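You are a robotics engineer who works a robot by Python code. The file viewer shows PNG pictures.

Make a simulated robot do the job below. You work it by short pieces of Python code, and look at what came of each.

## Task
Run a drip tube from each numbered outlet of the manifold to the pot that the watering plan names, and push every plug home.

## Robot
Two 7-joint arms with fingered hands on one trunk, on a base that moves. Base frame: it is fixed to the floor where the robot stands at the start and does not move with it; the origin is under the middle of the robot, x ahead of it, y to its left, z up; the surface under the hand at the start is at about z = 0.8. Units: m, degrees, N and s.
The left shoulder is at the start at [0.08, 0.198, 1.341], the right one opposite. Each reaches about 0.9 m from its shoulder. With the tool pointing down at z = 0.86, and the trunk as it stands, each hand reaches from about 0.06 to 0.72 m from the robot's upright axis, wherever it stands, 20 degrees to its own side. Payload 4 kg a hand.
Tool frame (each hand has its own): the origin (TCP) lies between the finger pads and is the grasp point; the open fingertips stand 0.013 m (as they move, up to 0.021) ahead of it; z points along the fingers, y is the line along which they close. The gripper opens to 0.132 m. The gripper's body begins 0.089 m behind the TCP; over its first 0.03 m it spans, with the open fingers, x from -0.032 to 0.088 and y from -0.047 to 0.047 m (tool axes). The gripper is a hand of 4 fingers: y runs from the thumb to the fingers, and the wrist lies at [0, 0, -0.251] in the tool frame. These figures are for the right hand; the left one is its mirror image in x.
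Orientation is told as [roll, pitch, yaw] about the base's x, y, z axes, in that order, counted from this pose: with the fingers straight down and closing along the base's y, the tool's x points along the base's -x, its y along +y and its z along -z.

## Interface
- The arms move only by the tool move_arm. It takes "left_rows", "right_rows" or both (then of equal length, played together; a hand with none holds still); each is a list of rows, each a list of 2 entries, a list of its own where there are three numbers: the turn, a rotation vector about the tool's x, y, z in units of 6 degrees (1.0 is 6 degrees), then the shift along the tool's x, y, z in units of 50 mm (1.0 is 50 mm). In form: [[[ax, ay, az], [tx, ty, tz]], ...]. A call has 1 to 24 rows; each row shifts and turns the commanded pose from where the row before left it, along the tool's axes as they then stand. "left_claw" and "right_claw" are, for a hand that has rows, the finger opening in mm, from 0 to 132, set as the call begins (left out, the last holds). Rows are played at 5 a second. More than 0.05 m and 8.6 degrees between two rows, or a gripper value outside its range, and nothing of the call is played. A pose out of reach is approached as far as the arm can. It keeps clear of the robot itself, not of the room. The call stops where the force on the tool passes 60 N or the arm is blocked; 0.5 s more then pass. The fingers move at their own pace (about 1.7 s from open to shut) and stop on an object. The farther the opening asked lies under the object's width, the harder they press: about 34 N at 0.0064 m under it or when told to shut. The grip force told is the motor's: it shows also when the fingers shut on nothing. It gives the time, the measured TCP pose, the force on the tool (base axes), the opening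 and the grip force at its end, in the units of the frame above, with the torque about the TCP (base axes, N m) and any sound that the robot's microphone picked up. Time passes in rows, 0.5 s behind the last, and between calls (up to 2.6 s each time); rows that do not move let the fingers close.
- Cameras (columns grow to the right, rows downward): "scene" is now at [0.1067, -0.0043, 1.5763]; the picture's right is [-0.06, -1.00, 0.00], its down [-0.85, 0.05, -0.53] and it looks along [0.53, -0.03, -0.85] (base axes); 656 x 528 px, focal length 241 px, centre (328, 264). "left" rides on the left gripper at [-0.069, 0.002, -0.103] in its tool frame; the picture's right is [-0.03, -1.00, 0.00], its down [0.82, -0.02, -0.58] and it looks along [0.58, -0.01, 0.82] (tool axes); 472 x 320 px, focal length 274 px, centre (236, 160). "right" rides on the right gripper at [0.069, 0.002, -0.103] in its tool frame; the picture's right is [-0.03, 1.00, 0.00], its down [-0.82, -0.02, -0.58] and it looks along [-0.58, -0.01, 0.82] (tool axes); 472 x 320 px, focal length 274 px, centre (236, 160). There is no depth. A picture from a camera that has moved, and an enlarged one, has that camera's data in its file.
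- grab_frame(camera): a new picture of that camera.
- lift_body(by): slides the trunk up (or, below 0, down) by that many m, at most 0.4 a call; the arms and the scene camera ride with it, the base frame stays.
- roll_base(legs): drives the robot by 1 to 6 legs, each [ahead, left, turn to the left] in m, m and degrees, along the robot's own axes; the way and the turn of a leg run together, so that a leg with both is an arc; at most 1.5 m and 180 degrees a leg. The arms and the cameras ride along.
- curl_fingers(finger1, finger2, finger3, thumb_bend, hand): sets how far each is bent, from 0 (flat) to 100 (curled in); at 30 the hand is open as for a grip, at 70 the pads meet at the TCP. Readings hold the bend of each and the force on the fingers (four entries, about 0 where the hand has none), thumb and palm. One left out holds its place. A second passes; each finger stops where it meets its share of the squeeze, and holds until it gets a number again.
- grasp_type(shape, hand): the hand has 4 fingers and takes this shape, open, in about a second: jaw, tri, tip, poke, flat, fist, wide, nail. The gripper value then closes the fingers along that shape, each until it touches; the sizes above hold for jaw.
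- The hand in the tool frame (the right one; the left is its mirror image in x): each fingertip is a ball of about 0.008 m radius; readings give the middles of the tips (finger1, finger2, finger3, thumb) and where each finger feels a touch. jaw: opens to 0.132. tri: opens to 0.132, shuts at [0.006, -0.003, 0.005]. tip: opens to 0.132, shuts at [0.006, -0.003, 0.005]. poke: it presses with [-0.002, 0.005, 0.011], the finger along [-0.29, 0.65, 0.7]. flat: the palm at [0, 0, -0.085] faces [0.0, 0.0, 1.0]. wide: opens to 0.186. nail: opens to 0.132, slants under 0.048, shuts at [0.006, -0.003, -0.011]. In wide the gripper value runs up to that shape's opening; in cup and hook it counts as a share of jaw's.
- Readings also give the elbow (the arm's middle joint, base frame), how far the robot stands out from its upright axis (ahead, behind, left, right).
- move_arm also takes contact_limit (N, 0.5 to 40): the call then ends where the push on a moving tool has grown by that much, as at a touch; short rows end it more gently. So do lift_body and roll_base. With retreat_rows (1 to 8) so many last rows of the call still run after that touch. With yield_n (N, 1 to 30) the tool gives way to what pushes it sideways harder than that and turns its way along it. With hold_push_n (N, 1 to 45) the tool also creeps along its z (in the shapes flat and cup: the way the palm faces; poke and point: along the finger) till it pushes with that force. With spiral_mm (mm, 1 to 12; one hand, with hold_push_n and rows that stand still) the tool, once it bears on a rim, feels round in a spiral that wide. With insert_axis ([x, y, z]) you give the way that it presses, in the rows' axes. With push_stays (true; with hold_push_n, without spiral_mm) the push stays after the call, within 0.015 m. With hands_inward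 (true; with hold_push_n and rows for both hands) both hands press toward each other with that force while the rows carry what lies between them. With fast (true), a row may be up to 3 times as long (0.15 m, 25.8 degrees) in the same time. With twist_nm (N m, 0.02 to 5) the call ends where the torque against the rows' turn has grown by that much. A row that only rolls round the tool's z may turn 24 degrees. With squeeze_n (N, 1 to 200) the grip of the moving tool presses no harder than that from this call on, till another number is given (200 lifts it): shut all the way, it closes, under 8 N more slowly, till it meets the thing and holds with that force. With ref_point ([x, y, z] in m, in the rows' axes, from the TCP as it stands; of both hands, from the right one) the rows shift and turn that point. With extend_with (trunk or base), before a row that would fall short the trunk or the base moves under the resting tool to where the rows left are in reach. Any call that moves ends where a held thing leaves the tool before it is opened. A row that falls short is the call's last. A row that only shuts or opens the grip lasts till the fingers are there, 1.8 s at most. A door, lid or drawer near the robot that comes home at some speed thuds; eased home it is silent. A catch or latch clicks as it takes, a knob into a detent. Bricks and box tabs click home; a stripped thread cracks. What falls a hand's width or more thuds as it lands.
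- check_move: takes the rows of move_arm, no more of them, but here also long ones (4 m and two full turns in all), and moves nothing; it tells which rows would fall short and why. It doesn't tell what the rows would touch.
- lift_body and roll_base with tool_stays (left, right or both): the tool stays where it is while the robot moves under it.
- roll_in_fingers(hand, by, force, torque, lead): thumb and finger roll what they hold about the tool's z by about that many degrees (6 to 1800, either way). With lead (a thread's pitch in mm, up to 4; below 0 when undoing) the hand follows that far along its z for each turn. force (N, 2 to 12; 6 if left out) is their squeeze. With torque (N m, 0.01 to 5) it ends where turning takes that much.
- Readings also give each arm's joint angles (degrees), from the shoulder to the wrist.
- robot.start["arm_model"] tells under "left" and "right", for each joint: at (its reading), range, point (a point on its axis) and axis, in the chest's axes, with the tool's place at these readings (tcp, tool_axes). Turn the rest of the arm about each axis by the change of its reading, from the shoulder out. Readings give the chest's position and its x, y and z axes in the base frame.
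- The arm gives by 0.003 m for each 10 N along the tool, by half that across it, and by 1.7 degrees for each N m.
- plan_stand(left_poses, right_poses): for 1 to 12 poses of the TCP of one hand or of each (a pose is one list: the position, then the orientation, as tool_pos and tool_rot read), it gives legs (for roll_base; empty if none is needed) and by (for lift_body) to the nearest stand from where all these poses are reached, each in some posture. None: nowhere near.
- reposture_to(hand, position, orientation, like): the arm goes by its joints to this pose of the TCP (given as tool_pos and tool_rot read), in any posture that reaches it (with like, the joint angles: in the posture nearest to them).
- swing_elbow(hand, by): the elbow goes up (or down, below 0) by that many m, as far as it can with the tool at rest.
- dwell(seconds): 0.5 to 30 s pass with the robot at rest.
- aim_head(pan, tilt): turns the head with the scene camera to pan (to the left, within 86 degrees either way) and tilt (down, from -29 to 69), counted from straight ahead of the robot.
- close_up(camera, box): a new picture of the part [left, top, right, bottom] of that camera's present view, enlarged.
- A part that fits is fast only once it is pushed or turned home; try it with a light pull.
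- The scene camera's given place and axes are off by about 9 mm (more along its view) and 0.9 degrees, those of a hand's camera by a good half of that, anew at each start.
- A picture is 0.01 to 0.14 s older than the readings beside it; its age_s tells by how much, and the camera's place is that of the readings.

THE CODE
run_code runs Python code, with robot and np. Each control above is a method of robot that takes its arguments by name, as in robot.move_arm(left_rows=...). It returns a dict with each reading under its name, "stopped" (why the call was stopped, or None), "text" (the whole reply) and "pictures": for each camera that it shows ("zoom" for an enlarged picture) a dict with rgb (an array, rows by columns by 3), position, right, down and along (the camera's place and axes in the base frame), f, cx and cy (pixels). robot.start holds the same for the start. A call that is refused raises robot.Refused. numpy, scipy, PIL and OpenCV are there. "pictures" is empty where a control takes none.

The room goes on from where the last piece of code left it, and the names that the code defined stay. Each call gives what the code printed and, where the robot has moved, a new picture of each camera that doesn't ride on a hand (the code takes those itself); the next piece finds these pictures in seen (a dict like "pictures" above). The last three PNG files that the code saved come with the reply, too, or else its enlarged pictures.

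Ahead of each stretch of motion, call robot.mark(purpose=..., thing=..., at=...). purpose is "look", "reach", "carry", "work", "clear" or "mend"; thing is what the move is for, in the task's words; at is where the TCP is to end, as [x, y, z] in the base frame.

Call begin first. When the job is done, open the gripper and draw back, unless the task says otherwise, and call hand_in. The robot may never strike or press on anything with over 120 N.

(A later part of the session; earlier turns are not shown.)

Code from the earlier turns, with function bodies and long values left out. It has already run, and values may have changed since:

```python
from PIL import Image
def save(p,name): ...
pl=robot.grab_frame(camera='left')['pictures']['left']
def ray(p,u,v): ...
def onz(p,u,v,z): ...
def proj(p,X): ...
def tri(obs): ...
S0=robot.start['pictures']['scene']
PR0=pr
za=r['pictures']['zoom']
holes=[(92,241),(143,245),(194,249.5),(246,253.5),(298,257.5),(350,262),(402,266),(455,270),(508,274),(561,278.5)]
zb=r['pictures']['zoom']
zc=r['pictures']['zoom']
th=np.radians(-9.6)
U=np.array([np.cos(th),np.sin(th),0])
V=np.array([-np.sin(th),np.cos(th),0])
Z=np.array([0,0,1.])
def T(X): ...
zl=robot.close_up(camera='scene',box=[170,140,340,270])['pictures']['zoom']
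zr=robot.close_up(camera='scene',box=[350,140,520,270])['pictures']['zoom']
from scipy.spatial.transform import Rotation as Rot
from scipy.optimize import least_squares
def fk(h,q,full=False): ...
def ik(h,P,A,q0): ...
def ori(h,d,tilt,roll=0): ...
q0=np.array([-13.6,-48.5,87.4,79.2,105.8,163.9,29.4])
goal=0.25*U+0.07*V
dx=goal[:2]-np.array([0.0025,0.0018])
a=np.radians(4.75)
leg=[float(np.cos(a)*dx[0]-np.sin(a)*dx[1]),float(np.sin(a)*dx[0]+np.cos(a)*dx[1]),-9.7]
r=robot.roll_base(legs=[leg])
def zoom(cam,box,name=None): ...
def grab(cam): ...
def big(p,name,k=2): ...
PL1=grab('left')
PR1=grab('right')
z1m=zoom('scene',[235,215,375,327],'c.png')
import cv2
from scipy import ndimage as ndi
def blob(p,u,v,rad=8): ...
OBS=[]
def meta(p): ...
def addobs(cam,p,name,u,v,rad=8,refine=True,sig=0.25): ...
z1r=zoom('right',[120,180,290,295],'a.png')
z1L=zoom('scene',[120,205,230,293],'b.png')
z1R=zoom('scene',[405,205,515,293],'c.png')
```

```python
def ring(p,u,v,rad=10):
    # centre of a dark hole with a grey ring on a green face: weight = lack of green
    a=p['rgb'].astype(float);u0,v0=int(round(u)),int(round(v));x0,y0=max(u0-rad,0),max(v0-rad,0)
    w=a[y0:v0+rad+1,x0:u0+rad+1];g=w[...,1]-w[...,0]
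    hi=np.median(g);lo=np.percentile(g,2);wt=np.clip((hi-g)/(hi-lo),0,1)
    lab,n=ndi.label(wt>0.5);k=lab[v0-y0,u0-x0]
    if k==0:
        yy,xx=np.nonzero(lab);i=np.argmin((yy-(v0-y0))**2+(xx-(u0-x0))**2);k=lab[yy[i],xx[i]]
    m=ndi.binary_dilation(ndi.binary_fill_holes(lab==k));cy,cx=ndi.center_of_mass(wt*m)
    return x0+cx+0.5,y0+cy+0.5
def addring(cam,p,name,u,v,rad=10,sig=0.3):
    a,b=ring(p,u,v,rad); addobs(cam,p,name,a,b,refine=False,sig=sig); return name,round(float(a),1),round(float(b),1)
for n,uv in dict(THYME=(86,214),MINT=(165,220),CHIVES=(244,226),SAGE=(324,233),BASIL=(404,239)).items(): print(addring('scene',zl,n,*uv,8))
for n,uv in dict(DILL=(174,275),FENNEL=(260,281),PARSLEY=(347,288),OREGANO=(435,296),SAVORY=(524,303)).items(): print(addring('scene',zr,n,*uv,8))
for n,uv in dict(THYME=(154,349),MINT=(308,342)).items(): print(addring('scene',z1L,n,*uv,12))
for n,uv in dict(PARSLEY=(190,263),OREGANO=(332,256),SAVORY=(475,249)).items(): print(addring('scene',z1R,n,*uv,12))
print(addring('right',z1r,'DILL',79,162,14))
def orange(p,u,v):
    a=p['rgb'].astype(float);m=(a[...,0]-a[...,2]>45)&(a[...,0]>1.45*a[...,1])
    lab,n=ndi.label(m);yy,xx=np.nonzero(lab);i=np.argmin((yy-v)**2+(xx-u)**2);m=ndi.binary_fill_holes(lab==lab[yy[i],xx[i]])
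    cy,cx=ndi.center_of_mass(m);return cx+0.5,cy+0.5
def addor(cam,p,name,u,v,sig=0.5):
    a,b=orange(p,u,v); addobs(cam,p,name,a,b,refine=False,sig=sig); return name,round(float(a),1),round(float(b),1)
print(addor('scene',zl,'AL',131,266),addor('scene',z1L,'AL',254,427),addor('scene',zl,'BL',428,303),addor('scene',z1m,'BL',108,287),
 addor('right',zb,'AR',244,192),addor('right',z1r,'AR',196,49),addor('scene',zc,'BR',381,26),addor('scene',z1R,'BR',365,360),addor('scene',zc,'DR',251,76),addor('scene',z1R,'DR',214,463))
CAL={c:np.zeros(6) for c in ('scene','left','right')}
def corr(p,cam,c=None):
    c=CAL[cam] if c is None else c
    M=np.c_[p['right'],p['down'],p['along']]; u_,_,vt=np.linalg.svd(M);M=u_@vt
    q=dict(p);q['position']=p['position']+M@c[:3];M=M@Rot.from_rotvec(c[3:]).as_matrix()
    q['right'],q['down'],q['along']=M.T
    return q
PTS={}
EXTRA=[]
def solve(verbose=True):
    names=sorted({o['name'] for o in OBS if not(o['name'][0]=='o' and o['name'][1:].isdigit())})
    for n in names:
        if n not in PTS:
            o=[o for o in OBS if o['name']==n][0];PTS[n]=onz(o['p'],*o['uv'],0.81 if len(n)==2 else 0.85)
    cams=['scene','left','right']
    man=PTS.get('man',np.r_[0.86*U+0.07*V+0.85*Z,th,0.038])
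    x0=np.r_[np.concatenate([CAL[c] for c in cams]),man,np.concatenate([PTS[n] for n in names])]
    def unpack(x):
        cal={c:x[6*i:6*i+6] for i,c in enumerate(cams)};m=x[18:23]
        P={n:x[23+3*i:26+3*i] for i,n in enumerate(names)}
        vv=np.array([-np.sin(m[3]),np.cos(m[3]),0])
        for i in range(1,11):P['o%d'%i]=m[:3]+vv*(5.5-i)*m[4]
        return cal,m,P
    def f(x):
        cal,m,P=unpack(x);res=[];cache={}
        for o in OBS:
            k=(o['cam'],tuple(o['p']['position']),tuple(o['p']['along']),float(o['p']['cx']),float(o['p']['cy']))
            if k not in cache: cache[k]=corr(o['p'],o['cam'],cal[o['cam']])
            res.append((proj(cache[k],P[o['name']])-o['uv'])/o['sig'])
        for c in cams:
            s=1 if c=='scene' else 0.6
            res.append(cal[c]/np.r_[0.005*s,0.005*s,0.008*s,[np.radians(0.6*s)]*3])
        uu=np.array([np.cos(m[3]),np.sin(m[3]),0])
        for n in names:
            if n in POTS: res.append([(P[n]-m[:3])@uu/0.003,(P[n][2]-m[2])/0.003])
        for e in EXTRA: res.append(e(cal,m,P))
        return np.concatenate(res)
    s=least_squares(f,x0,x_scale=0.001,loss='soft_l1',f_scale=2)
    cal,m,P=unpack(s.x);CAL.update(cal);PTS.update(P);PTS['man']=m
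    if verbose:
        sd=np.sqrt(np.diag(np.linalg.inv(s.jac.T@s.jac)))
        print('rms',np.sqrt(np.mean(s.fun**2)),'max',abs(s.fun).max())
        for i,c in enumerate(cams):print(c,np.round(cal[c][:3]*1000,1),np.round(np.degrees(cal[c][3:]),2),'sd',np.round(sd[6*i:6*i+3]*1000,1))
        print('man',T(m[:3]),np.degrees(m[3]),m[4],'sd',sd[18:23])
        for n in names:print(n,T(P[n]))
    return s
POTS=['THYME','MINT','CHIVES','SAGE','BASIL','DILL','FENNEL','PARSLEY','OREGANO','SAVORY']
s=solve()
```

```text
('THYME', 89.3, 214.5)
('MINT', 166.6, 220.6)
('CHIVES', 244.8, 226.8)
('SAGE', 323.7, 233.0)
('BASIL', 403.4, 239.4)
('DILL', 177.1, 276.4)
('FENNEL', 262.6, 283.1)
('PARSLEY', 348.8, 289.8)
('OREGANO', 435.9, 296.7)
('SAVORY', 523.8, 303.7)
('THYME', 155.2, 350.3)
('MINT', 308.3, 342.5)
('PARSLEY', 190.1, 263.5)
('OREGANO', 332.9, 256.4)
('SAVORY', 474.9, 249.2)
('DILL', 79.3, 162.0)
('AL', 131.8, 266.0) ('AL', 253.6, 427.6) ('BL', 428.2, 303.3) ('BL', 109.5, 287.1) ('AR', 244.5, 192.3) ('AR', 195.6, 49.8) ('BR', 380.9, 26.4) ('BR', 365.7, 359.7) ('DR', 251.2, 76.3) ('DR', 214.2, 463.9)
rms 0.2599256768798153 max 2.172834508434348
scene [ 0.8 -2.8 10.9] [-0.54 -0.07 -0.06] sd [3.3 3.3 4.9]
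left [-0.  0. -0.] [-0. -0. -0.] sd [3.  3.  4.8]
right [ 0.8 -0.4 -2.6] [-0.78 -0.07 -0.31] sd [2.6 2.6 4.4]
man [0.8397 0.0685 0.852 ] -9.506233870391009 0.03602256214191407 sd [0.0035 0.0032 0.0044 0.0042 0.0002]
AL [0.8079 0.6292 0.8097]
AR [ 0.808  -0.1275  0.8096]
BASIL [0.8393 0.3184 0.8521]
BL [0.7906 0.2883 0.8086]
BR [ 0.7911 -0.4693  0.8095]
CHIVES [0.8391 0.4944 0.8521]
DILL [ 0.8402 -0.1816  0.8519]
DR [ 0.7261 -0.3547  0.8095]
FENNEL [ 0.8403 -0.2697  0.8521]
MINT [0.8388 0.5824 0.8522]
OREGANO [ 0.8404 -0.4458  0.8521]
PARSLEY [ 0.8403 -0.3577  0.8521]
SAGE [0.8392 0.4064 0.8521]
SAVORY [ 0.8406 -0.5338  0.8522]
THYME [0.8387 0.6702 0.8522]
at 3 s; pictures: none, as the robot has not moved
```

```python
robot.mark(purpose='reach',thing='plug of the first drip tube',at=list(map(float,PTS['BR'])))
r=robot.grasp_type(shape='tip',hand='right'); LAST=r
for k in r:
    if k.startswith('right_') : print(k,r[k])
p=grab('right'); big(p,'a.png'); zoom('scene',[320,240,430,328],'b.png')
```

```text
right_tool_pos [0.5962, -0.1619, 0.9813]
right_tool_rot [0.0, 0.1, -9.7]
right_contact_force [-0.7, -0.5, 0.4]
right_wrist_torque [0.03, -0.01, 0.0]
right_width 0.1317
right_grasp_force 0.1
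right_shape tip
right_bend [30.0, 30.0, 30.0, 30.0]
right_finger forces [0.1, 0.0, 0.1, 0.1, 0.0, 0.0]
right_fingertips [[0.0174, 0.0735, 0.0048], [-0.0176, 0.0736, 0.0051], [-0.0182, -0.074, 0.005], [0.0181, -0.0741, 0.0051]]
right_joint angles [-13.6, -48.5, 87.3, 79.2, 105.8, 163.9, 29.4]
right_elbow [0.311, -0.1826, 1.1204]
at 4 s; pictures: scene, a.png, b.png
```

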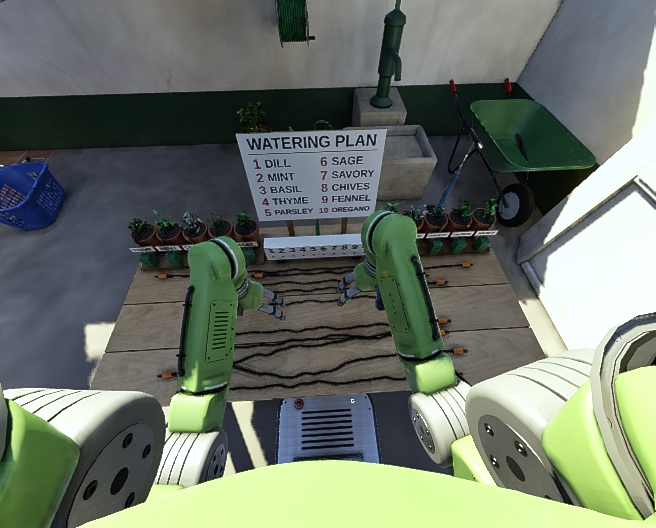

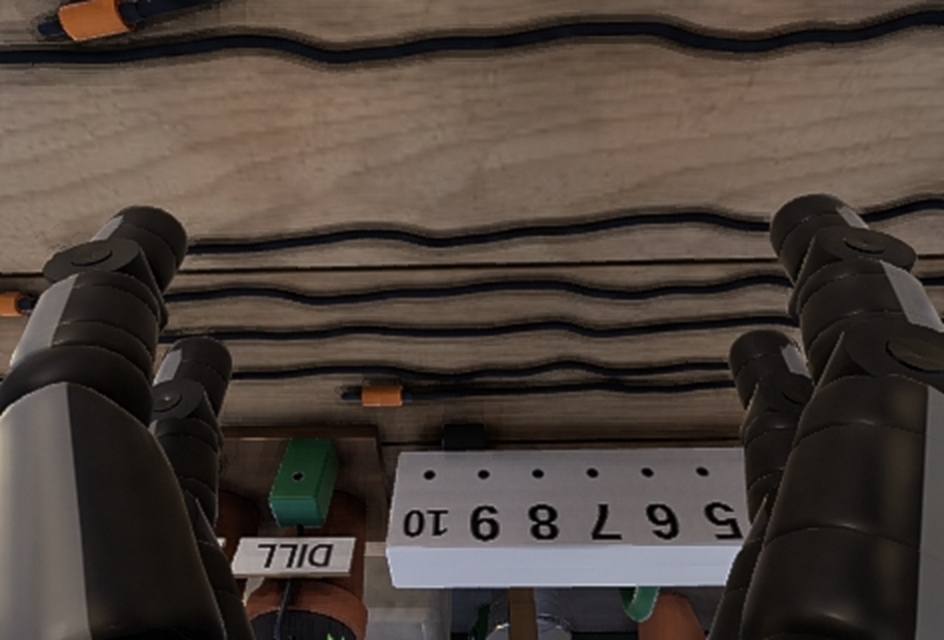

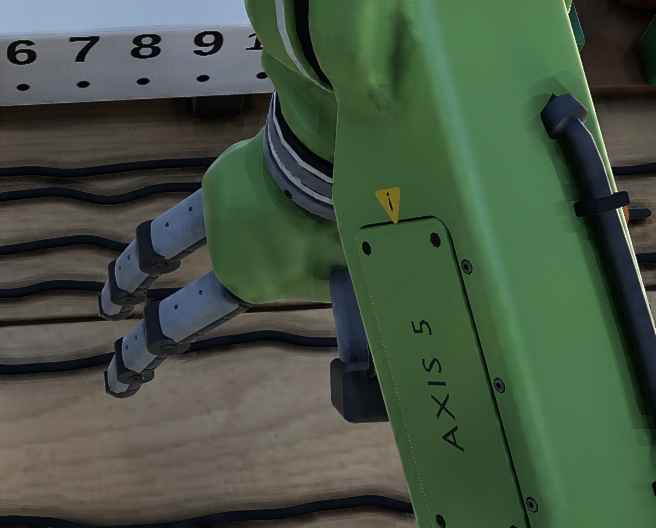

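```python
from scipy.spatial.transform import Slerp
from scipy.interpolate import PchipInterpolator, CubicSpline
R0=np.diag([-1.,1,-1])
def Rm(rpy): return Rot.from_euler('xyz',rpy,degrees=True).as_matrix()@R0
def rpy(A): return Rot.from_matrix(A@R0).as_euler('xyz',degrees=True)
def pose(h,r=None):
    r=r or LAST; return np.array(r[h+'_tool_pos'],float),Rm(r[h+'_tool_rot'])
def W(u,v,z): return u*U+v*V+z*Z
def dense(start,wps,m=400):
    Ps=np.array([start[0]]+[w[0] for w in wps]);As=[start[1]]+[w[1] for w in wps]
    seg=[max(np.linalg.norm(Ps[i+1]-Ps[i])/0.05,np.degrees(Rot.from_matrix(As[i].T@As[i+1]).magnitude())/8.6,1e-3) for i in range(len(wps))]
    s=np.r_[0,np.cumsum(seg)];t=np.linspace(0,s[-1],m)
    if len(wps)>1:
        Pt=PchipInterpolator(s,np.array([T(p) for p in Ps]))(t);Pd=np.array([W(*p) for p in Pt])
    else: Pd=Ps[0]+np.outer(t/s[-1],Ps[1]-Ps[0])
    Rd=Slerp(s,Rot.from_matrix(As))(np.clip(t,0,s[-1]))
    c=np.r_[0,np.cumsum(np.maximum(np.linalg.norm(np.diff(Pd,axis=0),axis=1)/0.05,np.degrees((Rd[:-1].inv()*Rd[1:]).magnitude())/8.6)+1e-9)]
    return Pd,Rd,c
def ease(n):
    w=np.ones(n)
    if n>=4: w[0]=0.55;w[-1]=0.4
    if n>=7: w[1]=0.9;w[-2]=0.75
    return np.cumsum(w)/w.sum(),1/w.sum()
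def need(c,speed):
    n=1
    while c*ease(n)[1]>speed: n+=1
    return n
def torows(start,poses):
    P,A=start;rows=[]
    for P2,A2 in poses:
        rows.append([[float(x) for x in np.degrees(Rot.from_matrix(A.T@A2).as_rotvec())/6],[float(x) for x in A.T@(P2-P)/0.05]]);P,A=P2,A2
    return rows
def plan(wp,speed=0.9,n=None):
    D={h:dense(pose(h),w) for h,w in wp.items()}
    n=n or max(need(d[2][-1],speed) for d in D.values());e,_=ease(n);out={};ps={}
    for h,(Pd,Rd,c) in D.items():
        sl=Slerp(c,Rd);cc=np.clip(e*c[-1],0,c[-1])
        ps[h]=[(np.array([np.interp(x,c,Pd[:,k]) for k in range(3)]),sl(x).as_matrix()) for x in cc]
        out[h+'_rows']=torows(pose(h),ps[h])
    return out,ps
def brief(r,hs=('left','right')):
    print('t',r['clock'],'stopped',r['stopped'],'chest z',r['chest position'][2],[ (k,r[k]) for k in r if 'sound' in k])
    for h in hs:
        print(' ',h,T(np.array(r[h+'_tool_pos'])),r[h+'_tool_rot'],'F',T(np.array(r[h+'_contact_force'])).round(1),'w',r[h+'_width'],'g',r[h+'_grasp_force'],'q',r[h+'_joint angles'])
def go(wp,speed=0.9,n=None,show=True,**kw):
    global LAST
    rows,ps=plan(wp,speed,n)
    r=robot.move_arm(**rows,**kw);LAST=r
    if show:
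        brief(r,tuple(wp))
        for h in wp:
            P,A=pose(h);print('   err',h,(T(P-wp[h][-1][0])*1000).round(1),np.degrees(Rot.from_matrix(A@wp[h][-1][1].T).magnitude()).round(1),'rows',len(ps[h]))
    return r
def check(wp,speed=0.9):
    rows,ps=plan(wp,speed);print(len(list(rows.values())[0]),'rows:',robot.check_move(**rows)['text'])
wp={'right':[(W(0.775,-0.44,0.93),ori('right',-V,15))]}
check(wp)
```

```text
14 rows: every row is in reach
right fingertips at the last pose, as now bent (base frame): [[0.766, -0.559, 0.921], [0.761, -0.593, 0.93], [0.615, -0.569, 0.93], [0.62, -0.534, 0.921]]
at 4 s; pictures: scene
```

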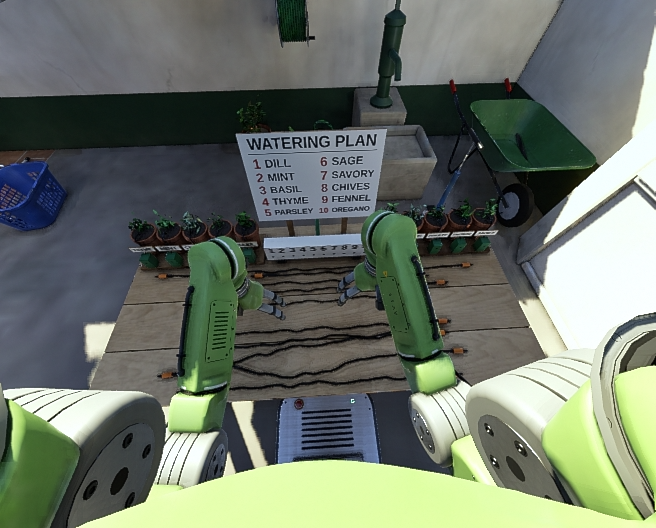

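```python
def tri2(obs):
    X,e=tri([(corr(p,c),u,v) for c,p,u,v in obs]);return T(X),e
print('label top corner',tri2([('scene',zr,583,247),('scene',z1R,563,150)]))
print('label low corner',tri2([('scene',zr,570,268),('scene',z1R,536,180)]))
print('manifold top corner',tri2([('scene',za,52,181),('scene',z1m,135,161)]),tri2([('scene',za,62,260),('scene',z1m,155,213)]))
print('board corner',tri2([('scene',zl,70,236),('scene',z1L,121,380)]))
print('conn top',tri2([('scene',zl,70,200),('scene',z1L,112,333)]))
wp={'right':[(W(0.765,-0.435,0.905),ori('right',-V,10))]}
robot.mark(purpose='reach',thing='right plug of the first drip tube',at=list(map(float,wp['right'][0][0])))
r=go(wp,right_claw=30)
print(r['right_fingertips'],r['right_bend'])
PR2=grab('right'); big(PR2,'a.png'); zoom('scene',[400,200,540,312],'b.png')
```

```text
label top corner (array([ 0.8736, -0.5711,  0.903 ]), [array([ 0.6, -0.3]), array([-0.9,  0.5])])
label low corner (array([ 0.8775, -0.5775,  0.8701]), [array([-0.6,  0.3]), array([ 1. , -0.5])])
manifold top corner (array([0.8387, 0.251 , 0.9047]), [array([-0.2, -0. ]), array([ 0.2, -0. ])]) (array([0.8421, 0.254 , 0.8297]), [array([1.3, 0. ]), array([-1.2,  0.2])])
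board corner (array([0.8459, 0.7185, 0.8098]), [array([-0.9, -0.3]), array([2. , 0.2])])
conn top (array([0.84  , 0.6836, 0.8702]), [array([0.1, 0. ]), array([-0.2, -0. ])])
t 7.3 stopped None chest z 1.3429 []
  right [ 0.7665 -0.4332  0.9034] [-0.1, -10.0, -99.6] F [ 0.1  0.1 -0.4] w 0.0286 g 0.1 q [30.8, 17.9, 32.6, 55.1, 127.6, 124.9, 103.4]
   err right [ 1.5  1.8 -1.6] 0.1 rows 14
[[0.0172, 0.0228, 0.0045], [-0.0179, 0.0226, 0.0046], [-0.0177, -0.0226, 0.0041], [0.0181, -0.0229, 0.0041]] [61.0, 61.0, 61.0, 61.0]
at 7 s; pictures: scene, a.png, b.png
```

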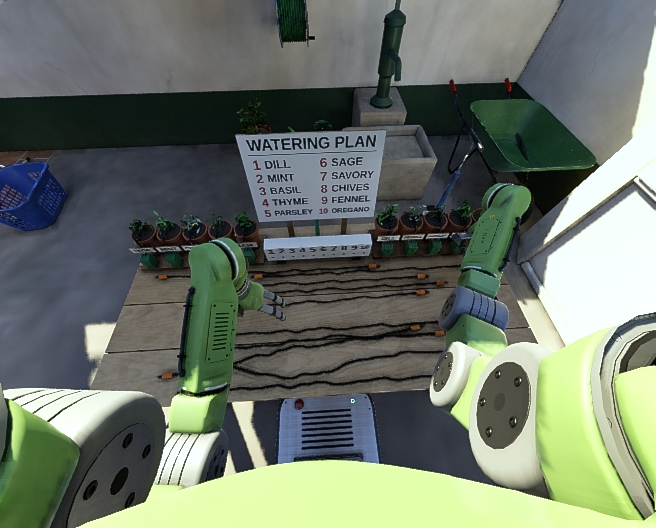

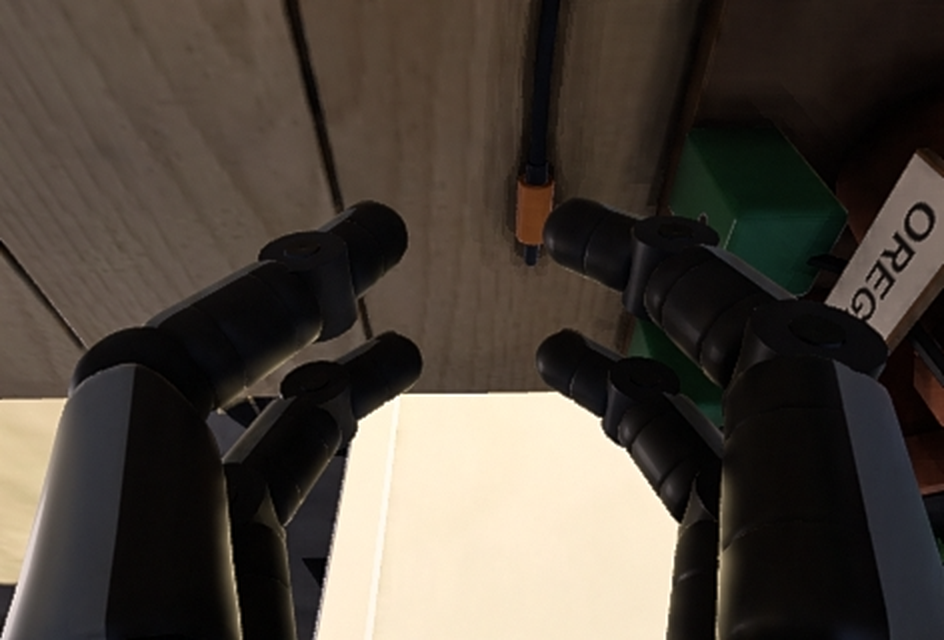

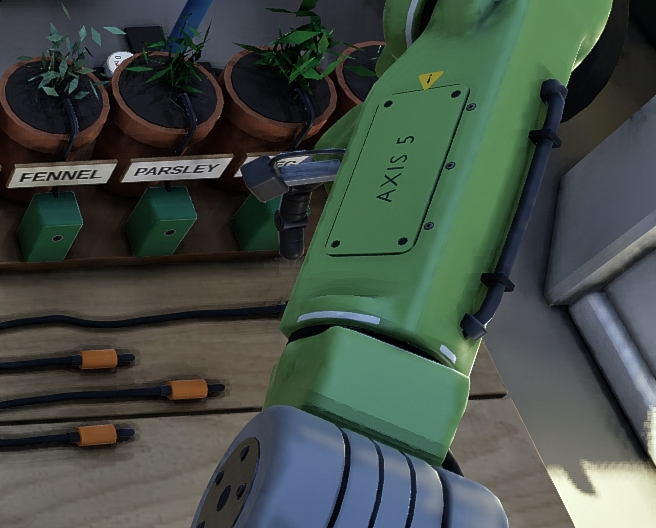

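```python
zp=zoom('right',[230,70,340,145],'a.png'); zf=zoom('right',[250,90,460,232],'b.png'); zg=zoom('right',[20,90,230,232],'c.png')
def intool(p,h,u,v,axis,val,r=None):
    P,A=pose(h,r);o,d=ray(corr(p,h),u,v);o=A.T@(o-P);d=A.T@d
    return o+d*(val-o[axis])/d[axis]
for n,uv,x in [('PIP',(818,332),0.028),('DIP',(672,230),0.027),('PIPl',(130,352),0.028),('DIPl',(303,245),0.027),('DIPfar',(643,378),-0.009),('DIPfarl',(313,380),-0.009),('tip',(577,232),0.018),('tipl',(375,233),0.018),('tipfar',(562,355),-0.018),('tipfarl',(395,358),-0.018)]:
    print(n,intool(PR2,'right',uv[0]/2,uv[1]/2,0,x))
```

```text
PIP [ 0.028   0.0458 -0.0492]
DIP [ 0.027   0.0366 -0.0185]
PIPl [ 0.028  -0.0406 -0.0512]
DIPl [ 0.027  -0.0266 -0.0216]
DIPfar [-0.009   0.0379 -0.0165]
DIPfarl [-0.009  -0.0332 -0.0156]
tip [ 0.018   0.0237 -0.0009]
tipl [ 0.018  -0.0187  0.0003]
tipfar [-0.018   0.0237  0.0025]
tipfarl [-0.018  -0.0184  0.0022]
at 7 s; pictures: a.png, b.png, c.png
```

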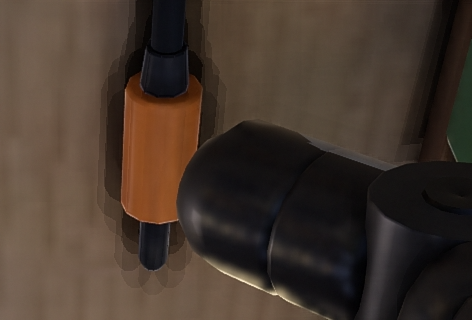

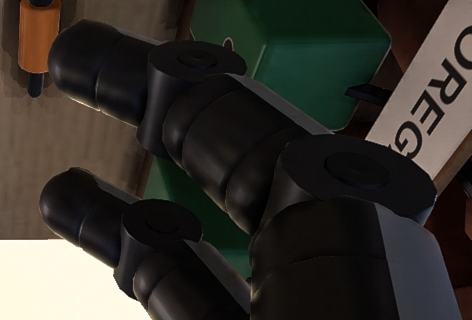

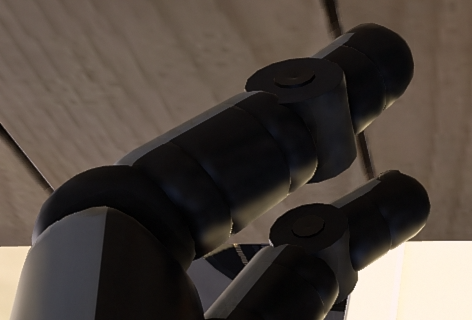

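```python
def chest(r=None):
    r=r or LAST; return np.array(r['chest position']),np.array(r['chest axes'])
print(chest())
qq=np.array(LAST['right_joint angles']);P,A=fk('right',qq);c,CA=chest();print(c+CA@P,c+CA.T@P,LAST['right_tool_pos'])
for u0,lift in [(0.251,0),(0.251,-0.08),(0.29,-0.04),(0.29,-0.08)]:
    print('stand',u0,lift)
    c=np.array([u0,0,1.3405+lift])
    for n,P,d,roll in [('savory',(0.807,-0.602,0.859),(1,0,0),-20),('oregano',(0.807,-0.514,0.859),(1,0,0),-10),('parsley',(0.807,-0.426,0.859),(1,0,0),0),('dill',(0.807,-0.25,0.859),(1,0,0),0),('o2',(0.807,0.126,0.859),(1,0,0),0),('o1',(0.807,0.162,0.859),(1,0,0),0),('o6up',(0.72,0,0.92),(1,0,0),0),('AL',(0.78,-0.54,0.813),(0,-1,0),0),('ALrake',(0.808,-0.56,0.813),(1,0,0),0),('A',(0.78,-0.18,0.813),(0,-1,0),0),('F',(0.59,-0.37,0.813),(0,-1,0),0),('J',(0.43,-0.36,0.813),(0,-1,0),0),('Jup',(0.43,-0.36,0.88),(0,-1,0),0)]:
        qq=q0.copy(); qq[5]=130; qq[6]=29 if d[0] else 110
        q,e=ik('right',np.array(P)-c,ori('right',d,0,roll),qq)
        print('  ',n,np.round(q),round(e,1))
```

```text
(array([0.2584, 0.0254, 1.3429]), array([[ 0.9858, -0.1682, -0.0017],
       [ 0.1682,  0.9858,  0.0009],
       [ 0.0016, -0.0012,  1.    ]]))
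[ 0.8517 -0.382   0.9058] [ 0.6818 -0.5546  0.903 ] [0.6835, -0.555, 0.9034]
stand 0.251 0
   savory [ 34.  45.   5.  38. 135.  92.  31.] 0.0
   oregano [ 30.  35.  12.  49. 136. 110.  24.] 0.0
   parsley [ 26.  25.  23.  49. 139. 121.  23.] 0.0
   dill [  6.   8.  41.  51. 136. 125.  40.] 0.0
   o2 [-34.  45.   5.  41. 144. 111.  88.] 0.0
   o1 [-37.  57.  -2.  29. 149. 101.  96.] 0.0
   o6up [-27.  -9.  67.  50. 128. 137.  65.] 0.0
   AL [ 37.  45.   2.  37. 149. 101. 112.] 0.0
   ALrake [ 37.  65. -12.  19. 156.  84.  29.] 10.8
   A [ -2.   8.  23.  67. 137. 123. 139.] 0.0
   F [ 34. -22.  34.  91. 133. 130.  99.] 0.0
   J [ 58. -37.  21. 119. 134. 128.  76.] 0.0
   Jup [ 58. -46.  38. 119. 122. 146.  63.] 0.0
stand 0.251 -0.08
   savory [ 34.  41.  14.  47. 128. 110.  19.] 0.0
   oregano [ 30.  29.  32.  44. 128. 124.  15.] 0.0
   parsley [ 26.  20.  47.  39. 131. 132.  16.] 0.0
   dill [  6.   3.  63.  40. 129. 135.  33.] 0.0
   o2 [-34.  40.  19.  44. 134. 129.  78.] 0.0
   o1 [-37.  50.   8.  41. 137. 124.  84.] 0.0
   o6up [-27.  -9.  80.  44. 115. 154.  52.] 0.0
   AL [ 37.  39.  11.  49. 137. 123. 100.] 0.0
   ALrake [ 37.  54.   2.  35. 144. 111.  17.] 0.0
   A [ -2.  -1.  50.  58. 129. 136. 131.] 0.0
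   F [ 34. -35.  63.  83. 124. 143.  90.] 0.0
   J [ 58. -48.  43. 118. 119. 148.  61.] 0.0
   Jup [ 58. -63.  70. 111. 108. 162.  50.] 0.0
stand 0.29 -0.04
   savory [ 36.  31.  18.  53. 129. 108.  18.] 0.0
   oregano [ 32.  18.  36.  48. 130. 121.  15.] 0.0
   parsley [ 28.   9.  50.  44. 134. 129.  16.] 0.0
   dill [  7.  -7.  63.  50. 132. 132.  35.] 0.0
   o2 [-36.  29.  24.  48. 135. 127.  81.] 0.0
   o1 [-39.  39.  13.  48. 137. 124.  86.] 0.0
   o6up [-29. -18.  76.  56. 118. 150.  58.] 0.0
   AL [ 40.  30.  14.  53. 139. 120.  99.] 0.0
   ALrake [ 40.  42.   6.  42. 144. 111.  14.] 0.0
   A [ -2.  -7.  42.  70. 131. 133. 133.] 0.0
   F [ 38. -33.  45.  96. 127. 139.  89.] 0.0
   J [ 69. -43.  27. 124. 128. 137.  59.] 0.0
   Jup [ 69. -55.  50. 120. 115. 154.  45.] 0.0
stand 0.29 -0.08
   savory [ 36.  28.  27.  50. 126. 114.  13.] 0.0
   oregano [ 32.  16.  48.  42. 127. 125.  12.] 0.0
   parsley [ 28.   7.  59.  39. 130. 134.  13.] 0.0
   dill [  7.  -8.  69.  48. 126. 140.  29.] 0.0
   o2 [-36.  26.  38.  40. 132. 132.  78.] 0.0
   o1 [-39.  35.  25.  43. 133. 130.  82.] 0.0
   o6up [-29. -19.  84.  51. 110. 160.  49.] 0.0
   AL [ 40.  26.  26.  50. 134. 128.  95.] 0.0
   ALrake [ 40.  40.  12.  47. 138. 122.   9.] 0.0
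   A [ -2. -12.  57.  63. 127. 138. 130.] 0.0
   F [ 38. -40.  60.  91. 122. 145.  84.] 0.0
   J [ 69. -50.  40. 123. 120. 148.  51.] 0.0
   Jup [ 69. -65.  66. 117. 108. 162.  38.] 0.0
at 7 s; pictures: none, as the robot has not moved
```

```python
def ikw(h,P,A,q0=None):
    c,CA=chest(); return ik(h,CA@(P-c),CA@A,np.array(q0 if q0 is not None else LAST[h+'_joint angles'],float))
Pl=W(0.745,0.262,0.965);Al=ori('left',V,5)
q,e=ikw('left',Pl,Al,[-2,-10,60,60,125,140,130]);print(q,e,rpy(Al))
robot.mark(purpose='reach',thing='left plug of the first drip tube',at=list(map(float,Pl)))
try:
    r=robot.reposture_to(hand='left',position=list(map(float,Pl)),orientation=list(map(float,rpy(Al))),like=list(map(float,q)));LAST=r;brief(r)
    robot.mark(purpose='reach',thing='both plugs of the first drip tube',at=list(map(float,Pl-0.06*Z)))
    r=robot.lift_body(by=-0.06);LAST=r;brief(r)
    PL3=grab('left');PR3=grab('right');R3=r;big(PL3,'a.png');big(PR3,'b.png')
except robot.Refused as ex: print(ex)
```

```text
[ -3.4212 -14.3752  74.3761  53.3986 112.745  150.0503 119.4978] 0.0009612868440666804 [  0.    5.  -99.6]
t 12.3 stopped None chest z 1.3538 []
  left [0.7458 0.2615 0.964 ] [0.0, 4.8, -99.7] F [0.7 0.5 1. ] w 0.1319 g 0.0 q [-3.5, -13.3, 69.2, 57.7, 112.4, 150.6, 119.0]
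  right [ 0.766  -0.4333  0.9039] [-0.1, -10.0, -99.6] F [0.3 0.6 0.7] w 0.0286 g 0.0 q [30.9, 19.4, 27.4, 58.4, 127.9, 124.4, 103.6]
t 13.6 stopped None chest z 1.2954 []
  left [0.7456 0.2609 0.905 ] [-0.2, 5.0, -99.6] F [ 0.6 -1.   1.4] w 0.1319 g 0.0 q [-3.5, -13.3, 69.4, 57.4, 112.4, 150.5, 119.2]
  right [ 0.765  -0.4332  0.8432] [-0.1, -10.0, -99.6] F [0.4 0.1 0.1] w 0.0286 g 0.1 q [30.8, 19.5, 27.0, 58.8, 127.9, 124.4, 103.7]
at 14 s; pictures: scene, a.png, b.png
```

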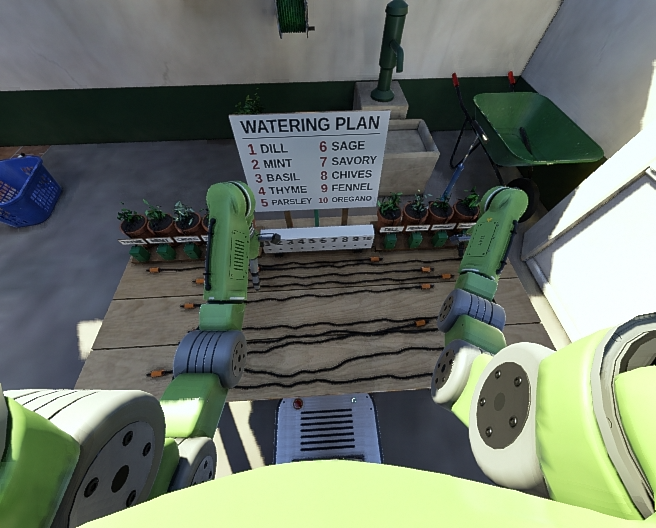

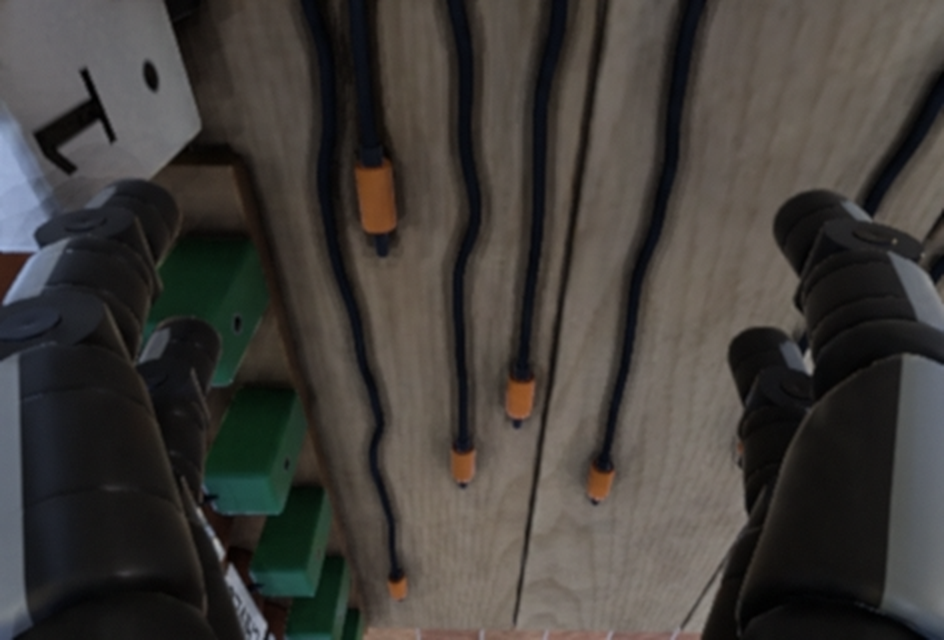

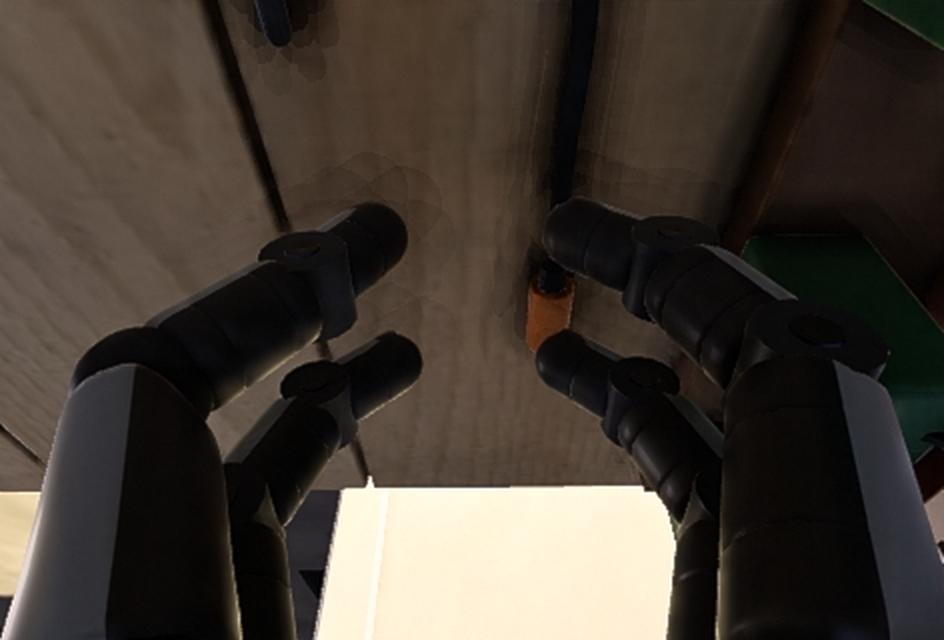

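```python
def camtool(p,h,r):
    P,A=pose(h,r);return np.r_[A.T@(p['position']-P),A.T@p['right'],A.T@p['down'],A.T@p['along']]
CT={'right':np.mean([camtool(PR0,'right',robot.start),camtool(PR3,'right',R3)],0),'left':np.mean([camtool(pl,'left',robot.start),camtool(PL3,'left',R3)],0)}
print(CT)
def toolpic(p,h):
    c=CT[h];q=dict(p);q['position'],q['right'],q['down'],q['along']=c[:3],c[3:6],c[6:9],c[9:];return q
def samp(g,uv): return ndi.map_coordinates(g,[uv[...,1]-0.5,uv[...,0]-0.5],order=1,mode='nearest')
TIPE=[]
def tipedges(p,h,tips,slant,which=(0,1,2,3),search=0.0045,rad=0.008):
    q=corr(toolpic(p,h),h);g=ndi.gaussian_filter(p['rgb'].astype(float).mean(2),0.35*p['f']/273.8);out=[]
    for i in which:
        c=np.array(tips[i]);ax=np.array([0,-np.sign(c[1])*np.sin(np.radians(slant)),np.cos(np.radians(slant))])
        w=c-q['position'];w/=np.linalg.norm(w);e1=ax-w*(ax@w);e1/=np.linalg.norm(e1);e2=np.cross(w,e1)
        for a in np.radians(np.arange(-75,76,15)):
            n=e1*np.cos(a)+e2*np.sin(a);rs=np.linspace(rad-search,rad+search,61)
            uv=np.array([proj(q,c+n*x) for x in rs]);s=samp(g,uv);d=np.gradient(s);k=d.argmax()
            if 2<k<58 and s[-5:].mean()-s[:5].mean()>12:
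                ww=np.clip(d-0.5*d[k],0,None)*(abs(np.arange(61)-k)<10);out.append((c,(uv*ww[:,None]).sum(0)/ww.sum()))
    return out
tipsR30=[[0.0172,0.0228,0.0045],[-0.0179,0.0226,0.0046],[-0.0177,-0.0226,0.0041],[0.0181,-0.0229,0.0041]]
sets=[('right',PR2,tipsR30,30),('right',PR3,R3['right_fingertips'],30),('right',PR0,robot.start['right_fingertips'],-10),('right',PR1,robot.start['right_fingertips'],-10),('left',PL3,R3['left_fingertips'],-10),('left',PL1,R3['left_fingertips'],-10),('left',pl,R3['left_fingertips'],-10)]
ims=[]
for h,p,t,sl in sets:
    e=tipedges(p,h,t,sl);TIPE.append((h,meta(toolpic(p,h)),e))
    im=cv2.resize(p['rgb'],None,fx=2,fy=2,interpolation=cv2.INTER_CUBIC).copy()
    for c,uv in e: cv2.circle(im,(int(uv[0]*2),int(uv[1]*2)),2,(255,0,0),-1)
    ims.append(im[150:420])
Image.fromarray(np.vstack([ims[0],ims[2],ims[4],ims[6]])).save('a.png')
def tipdist(cal):
    out=[]
    for h,p,e in TIPE:
        q=corr(p,h,cal[h]);ds=[]
        for c,uv in e:
            o,d=ray(q,*uv);ds.append(np.linalg.norm(np.cross(c-o,d)))
        out.append(np.array(ds))
    return out
def tipres(cal,m,P):
    d=np.concatenate(tipdist(cal));return np.r_[(d-np.median(d))/0.0008,(np.median(d)-0.008)/0.0005]
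EXTRA[:]=[tipres]
print(addobs('left',PL3,'o1',151/2,76/2,10,sig=0.4))
zl3=zoom('left',[80,130,200,290],'b.png')
print(addor('left',PL3,'BL',187,98),addor('left',PL3,'AL',199,294),addor('left',PL3,'CL',231,233),addor('left',PL3,'DL',260,198),addor('left',PL3,'EL',300,242),addor('right',PR2,'BR',267,106,1.0),addor('scene',zl,'CL',263,314),addor('scene',zl,'DL',309,340),addor('scene',zl,'EL',222,374))
print(addobs('left',PL3,'BASIL',238/2,324/2,refine=False,sig=0.5),addobs('left',PL3,'SAGE',287/2,464/2,refine=False,sig=0.7))
s=solve();print([ (d.mean().round(4),d.std().round(4),len(d)) for d in tipdist(CAL)])
```

```text
{'right': array([ 0.069 ,  0.0022, -0.1021, -0.0256,  0.9997, -0.001 , -0.817 , -0.0214, -0.5762, -0.576 , -0.0139,  0.8173]), 'left': array([-0.0689,  0.001 , -0.1042, -0.0258, -0.9997,  0.0022,  0.8154, -0.0223, -0.5784,  0.5783, -0.0133,  0.8158])}
(np.float64(75.5), np.float64(38.3), 77)
('BL', 188.1, 99.4) ('AL', 199.0, 294.3) ('CL', 231.4, 232.9) ('DL', 260.1, 199.0) ('EL', 299.6, 241.6) ('BR', 266.5, 106.4) ('CL', 262.1, 313.5) ('DL', 309.0, 340.0) ('EL', 221.7, 374.4)
(119.0, 162.0, 0) (143.5, 232.0, 0)
rms 1.0491936807233662 max 7.9059347925373284
scene [ 3.5 -0.6 10.1] [-0.7  -0.04 -0.31] sd [2.2 2.1 1.6]
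left [ 0.9  0.8 -1.1] [ 0.5  -0.94  0.15] sd [1.  0.3 0.3]
right [-0.9 -2.1 -4.1] [-0.41 -0.34 -0.61] sd [0.3 0.3 0.4]
man [0.8355 0.0658 0.8497] -9.022749489505806 0.036071393508643454 sd [0.0007 0.0003 0.001  0.0018 0.0001]
AL [0.8008 0.6256 0.8073]
AR [ 0.8054 -0.131   0.8072]
BASIL [0.8327 0.3152 0.8501]
BL [0.7847 0.2853 0.8072]
BR [ 0.7885 -0.4714  0.8084]
CHIVES [0.8317 0.4907 0.8501]
CL [0.7498 0.4597 0.8081]
DILL [ 0.838  -0.1849  0.8499]
DL [0.7196 0.3996 0.8076]
DR [ 0.7224 -0.3572  0.8099]
EL [0.6652 0.4766 0.8072]
FENNEL [ 0.8387 -0.2727  0.8495]
MINT [0.8313 0.5786 0.8502]
OREGANO [ 0.8393 -0.4495  0.8498]
PARSLEY [ 0.8386 -0.3611  0.8498]
SAGE [0.8326 0.403  0.8494]
SAVORY [ 0.8399 -0.5379  0.8498]
THYME [0.8306 0.6659 0.8502]
[(np.float64(0.0078), np.float64(0.0004), 39), (np.float64(0.0078), np.float64(0.0005), 39), (np.float64(0.0089), np.float64(0.0022), 31), (np.float64(0.0084), np.float64(0.0013), 33), (np.float64(0.008), np.float64(0.0004), 35), (np.float64(0.008), np.float64(0.0004), 32), (np.float64(0.0079), np.float64(0.0004), 42)]
at 14 s; pictures: a.png, b.png
```

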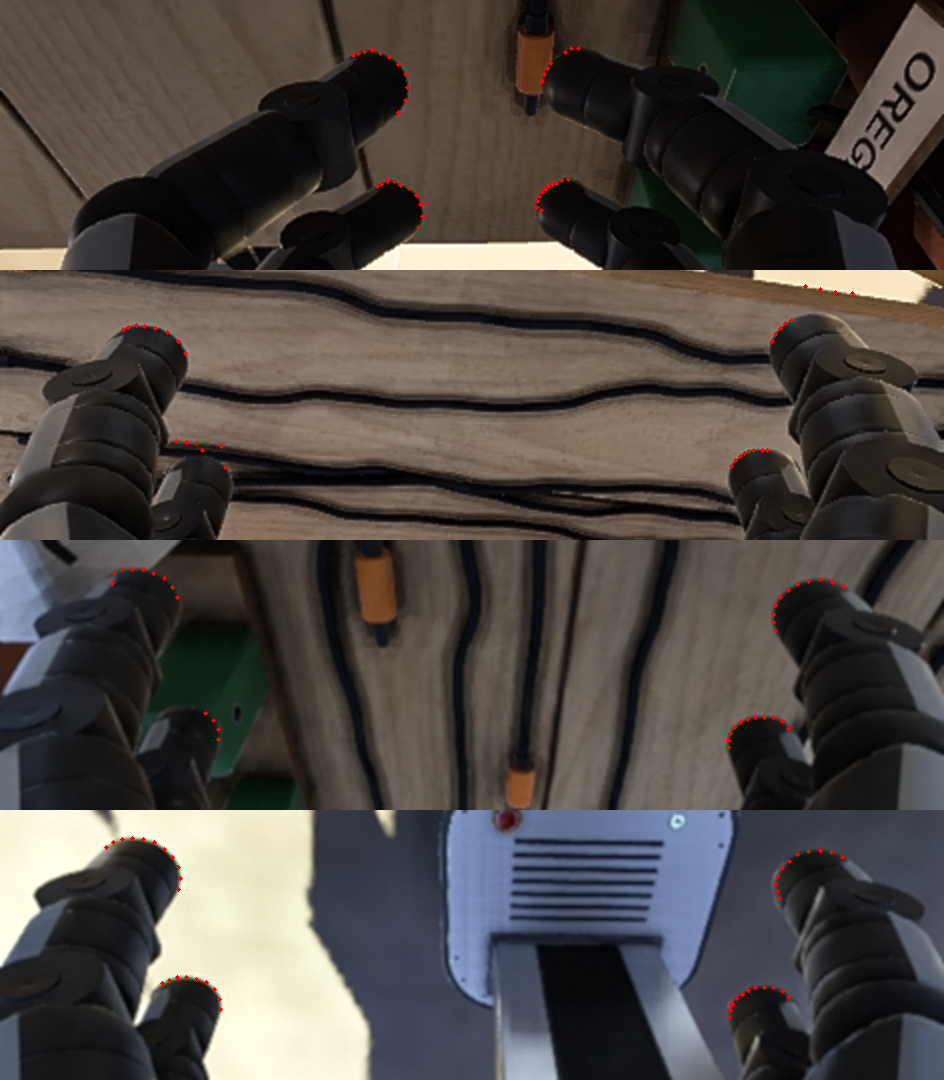

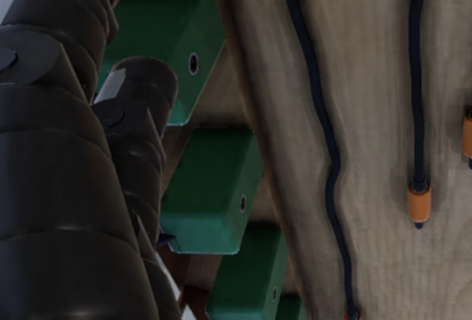

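```python
print(camtool(PR0,'right',robot.start)[:6],camtool(PR3,'right',R3)[:6])
print(camtool(pl,'left',robot.start)[:6],camtool(PL3,'left',R3)[:6])
print(PR2['position'],PR3['position'],PR1['position'],p['position'] if False else '')
def fkw(h,r=None):
    r=r or LAST;c,CA=chest(r);P,A=fk(h,r[h+'_joint angles']);return c+CA.T@P,CA.T@A
def camtcp(p,h):
    # tool pose implied by a hand camera picture's nominal pose
    c=CT[h];Mt=np.c_[c[3:6],c[6:9],c[9:]];Mw=np.c_[p['right'],p['down'],p['along']]
    u_,_,vt=np.linalg.svd(Mw@Mt.T);A=u_@vt;return p['position']-A@c[:3],A
for h,p,r in [('right',PR0,robot.start),('right',PR3,R3),('left',pl,robot.start),('left',PL3,R3)]:
    print(h,pose(h,r)[0],fkw(h,r)[0],camtcp(p,h)[0])
ds=tipdist(CAL)
TIPE[:]=[(h,p,[x for x,d in zip(e,dd) if abs(d-0.008)<0.0011]) for (h,p,e),dd in zip(TIPE,ds)]
s=solve()
res=s.fun[:2*len(OBS)].reshape(-1,2)
for o,x in zip(OBS,res):
    if abs(x).max()>2: print(o['cam'],o['name'],x.round(1))
```

```text
[ 0.0701  0.0001 -0.1013 -0.0273  0.9997 -0.0008] [ 0.0679  0.0042 -0.103  -0.0238  0.9997 -0.0012]
[-0.0688  0.0013 -0.104  -0.0258 -0.9997  0.0023] [-0.0691  0.0007 -0.1044 -0.0258 -0.9997  0.002 ]
[ 0.7004 -0.4712  0.9923] [ 0.7004 -0.4719  0.9328] [ 0.5294 -0.1488  1.0836] 
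right [ 0.3669 -0.1276  0.982 ] [ 0.3648 -0.128   0.9819] [ 0.3657 -0.1297  0.9811]
right [ 0.682  -0.5547  0.8432] [ 0.6809 -0.5542  0.8448] [ 0.6839 -0.5561  0.8442]
left [0.3468 0.1755 0.9515] [0.3442 0.1754 0.9518] [0.3465 0.1758 0.9514]
left [0.7787 0.1329 0.905 ] [0.7768 0.1334 0.906 ] [0.7783 0.1327 0.9051]
rms 0.4532914759373203 max 2.626232077553506
scene [ 3.6 -0.  10.2] [-0.66 -0.06 -0.3 ] sd [2.3 2.2 1.7]
left [ 1.   0.7 -1.1] [ 0.46 -0.95  0.14] sd [1.  0.6 0.3]
right [-1.1 -2.4 -4.4] [-0.45 -0.27 -0.57] sd [0.3 0.3 0.4]
man [0.835  0.0659 0.8502] -9.072725036628741 0.0360343305315334 sd [0.0007 0.0003 0.0011 0.0018 0.0001]
AL [0.8008 0.6256 0.8077]
AR [ 0.8051 -0.1307  0.8075]
BASIL [0.8326 0.3152 0.8503]
BL [0.7847 0.2854 0.8073]
BR [ 0.7888 -0.4715  0.8078]
CHIVES [0.8316 0.4907 0.8506]
CL [0.7498 0.4598 0.8083]
DILL [ 0.8375 -0.1846  0.8502]
DL [0.7196 0.3997 0.8078]
DR [ 0.7222 -0.3569  0.8101]
EL [0.6652 0.4767 0.8074]
FENNEL [ 0.838  -0.2723  0.85  ]
MINT [0.8312 0.5785 0.8506]
OREGANO [ 0.8386 -0.4489  0.8503]
PARSLEY [ 0.838  -0.3606  0.8503]
SAGE [0.8325 0.403  0.8496]
SAVORY [ 0.8393 -0.5372  0.8503]
THYME [0.8305 0.6658 0.8507]
at 14 s; pictures: none, as the robot has not moved
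```

```python
CTLOG={'left':[camtool(pl,'left',robot.start),camtool(PL3,'left',R3)],'right':[camtool(PR0,'right',robot.start),camtool(PR3,'right',R3)]}
def setCT():
    for h in CT:
        m=np.mean(CTLOG[h],0);n=len(CTLOG[h]);nom=np.array([0.069 if h=='right' else -0.069,0.002,-0.103])
        m[:3]=(m[:3]*n+nom*10)/(n+10);CT[h]=m
    TIPE[:]=[(h,toolpic(p,h),e) for h,p,e in TIPE]
def readpose(h,r=None):
    r=r or LAST; return np.array(r[h+'_tool_pos'],float),Rm(r[h+'_tool_rot'])
PIC={};POSE={}
def sync(hs=('left','right')):
    for h in hs:
        p=grab(h);PIC[h]=p;POSE[h]=camtcp(p,h);P,A=readpose(h)
        CTLOG[h].append(np.r_[A.T@(p['position']-P),A.T@p['right'],A.T@p['down'],A.T@p['along']])
def pose(h,r=None): return POSE[h] if r is None else readpose(h,r)
def go(wp,speed=0.9,n=None,show=True,**kw):
    global LAST
    rows,ps=plan(wp,speed,n)
    r=robot.move_arm(**rows,**kw);LAST=r;sync()
    if show:
        brief(r,tuple(wp))
        for h in wp:
            P,A=pose(h);print('   at',h,T(P),'err',(T(P-wp[h][-1][0])*1000).round(1),np.degrees(Rot.from_matrix(A@wp[h][-1][1].T).magnitude()).round(1),'rows',len(ps[h]))
    return r
setCT();sync()
def zres(cal,m,P):
    z=np.array([P[n][2] for n in P if len(n)==2 and n[1] in 'LR']);return (z-z.mean())/0.0005
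EXTRA[:]=[tipres,zres]
s=solve()
ZS=np.mean([PTS[n][2] for n in PTS if len(n)==2 and n[1] in 'LR']);print('ZS',ZS)
zbl=zoom('left',[130,50,250,131],'a.png');zbr=zoom('right',[220,110,340,191],'b.png')
c=corr(PL3,'left')
for uv in [(318,40),(327,130),(327,200),(336,260)]: print('tube A',T(onz(c,uv[0]/2,uv[1]/2,ZS-0.004)))
print('board',T(onz(c,235/2,165/2,0.81)))
```

```text
rms 0.45258946734375727 max 2.612371152765775
scene [ 3.7  0.1 10.2] [-0.67 -0.08 -0.31] sd [2.2 2.1 1.7]
left [ 1.8  1.6 -1.9] [ 0.56 -0.94  0.13] sd [0.9 0.5 0.3]
right [-1.1 -2.9 -3.9] [-0.51 -0.23 -0.56] sd [0.3 0.3 0.4]
man [0.835  0.0662 0.8499] -9.07166126208077 0.03603693652639185 sd [0.0007 0.0003 0.0011 0.0018 0.0001]
AL [0.8    0.6255 0.808 ]
AR [ 0.8041 -0.1301  0.808 ]
BASIL [0.8323 0.3157 0.8504]
BL [0.7839 0.2853 0.808 ]
BR [ 0.7888 -0.4711  0.808 ]
CHIVES [0.8315 0.4912 0.8503]
CL [0.749  0.4608 0.808 ]
DILL [ 0.8374 -0.1842  0.8499]
DL [0.7188 0.4    0.808 ]
DR [ 0.7233 -0.3576  0.808 ]
EL [0.6644 0.4765 0.808 ]
FENNEL [ 0.838  -0.2721  0.8497]
MINT [0.8311 0.5791 0.8503]
OREGANO [ 0.8387 -0.4487  0.85  ]
PARSLEY [ 0.8381 -0.3604  0.85  ]
SAGE [0.8319 0.4034 0.8499]
SAVORY [ 0.8393 -0.5369  0.85  ]
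THYME [0.8304 0.6665 0.8503]
ZS 0.8079949579260375
tube A [0.7986 0.229  0.804 ]
tube A [0.8003 0.2596 0.804 ]
tube A [0.8048 0.2883 0.804 ]
tube A [0.8054 0.3174 0.804 ]
board [0.8356 0.2713 0.81  ]
at 14 s; pictures: a.png, b.png
```

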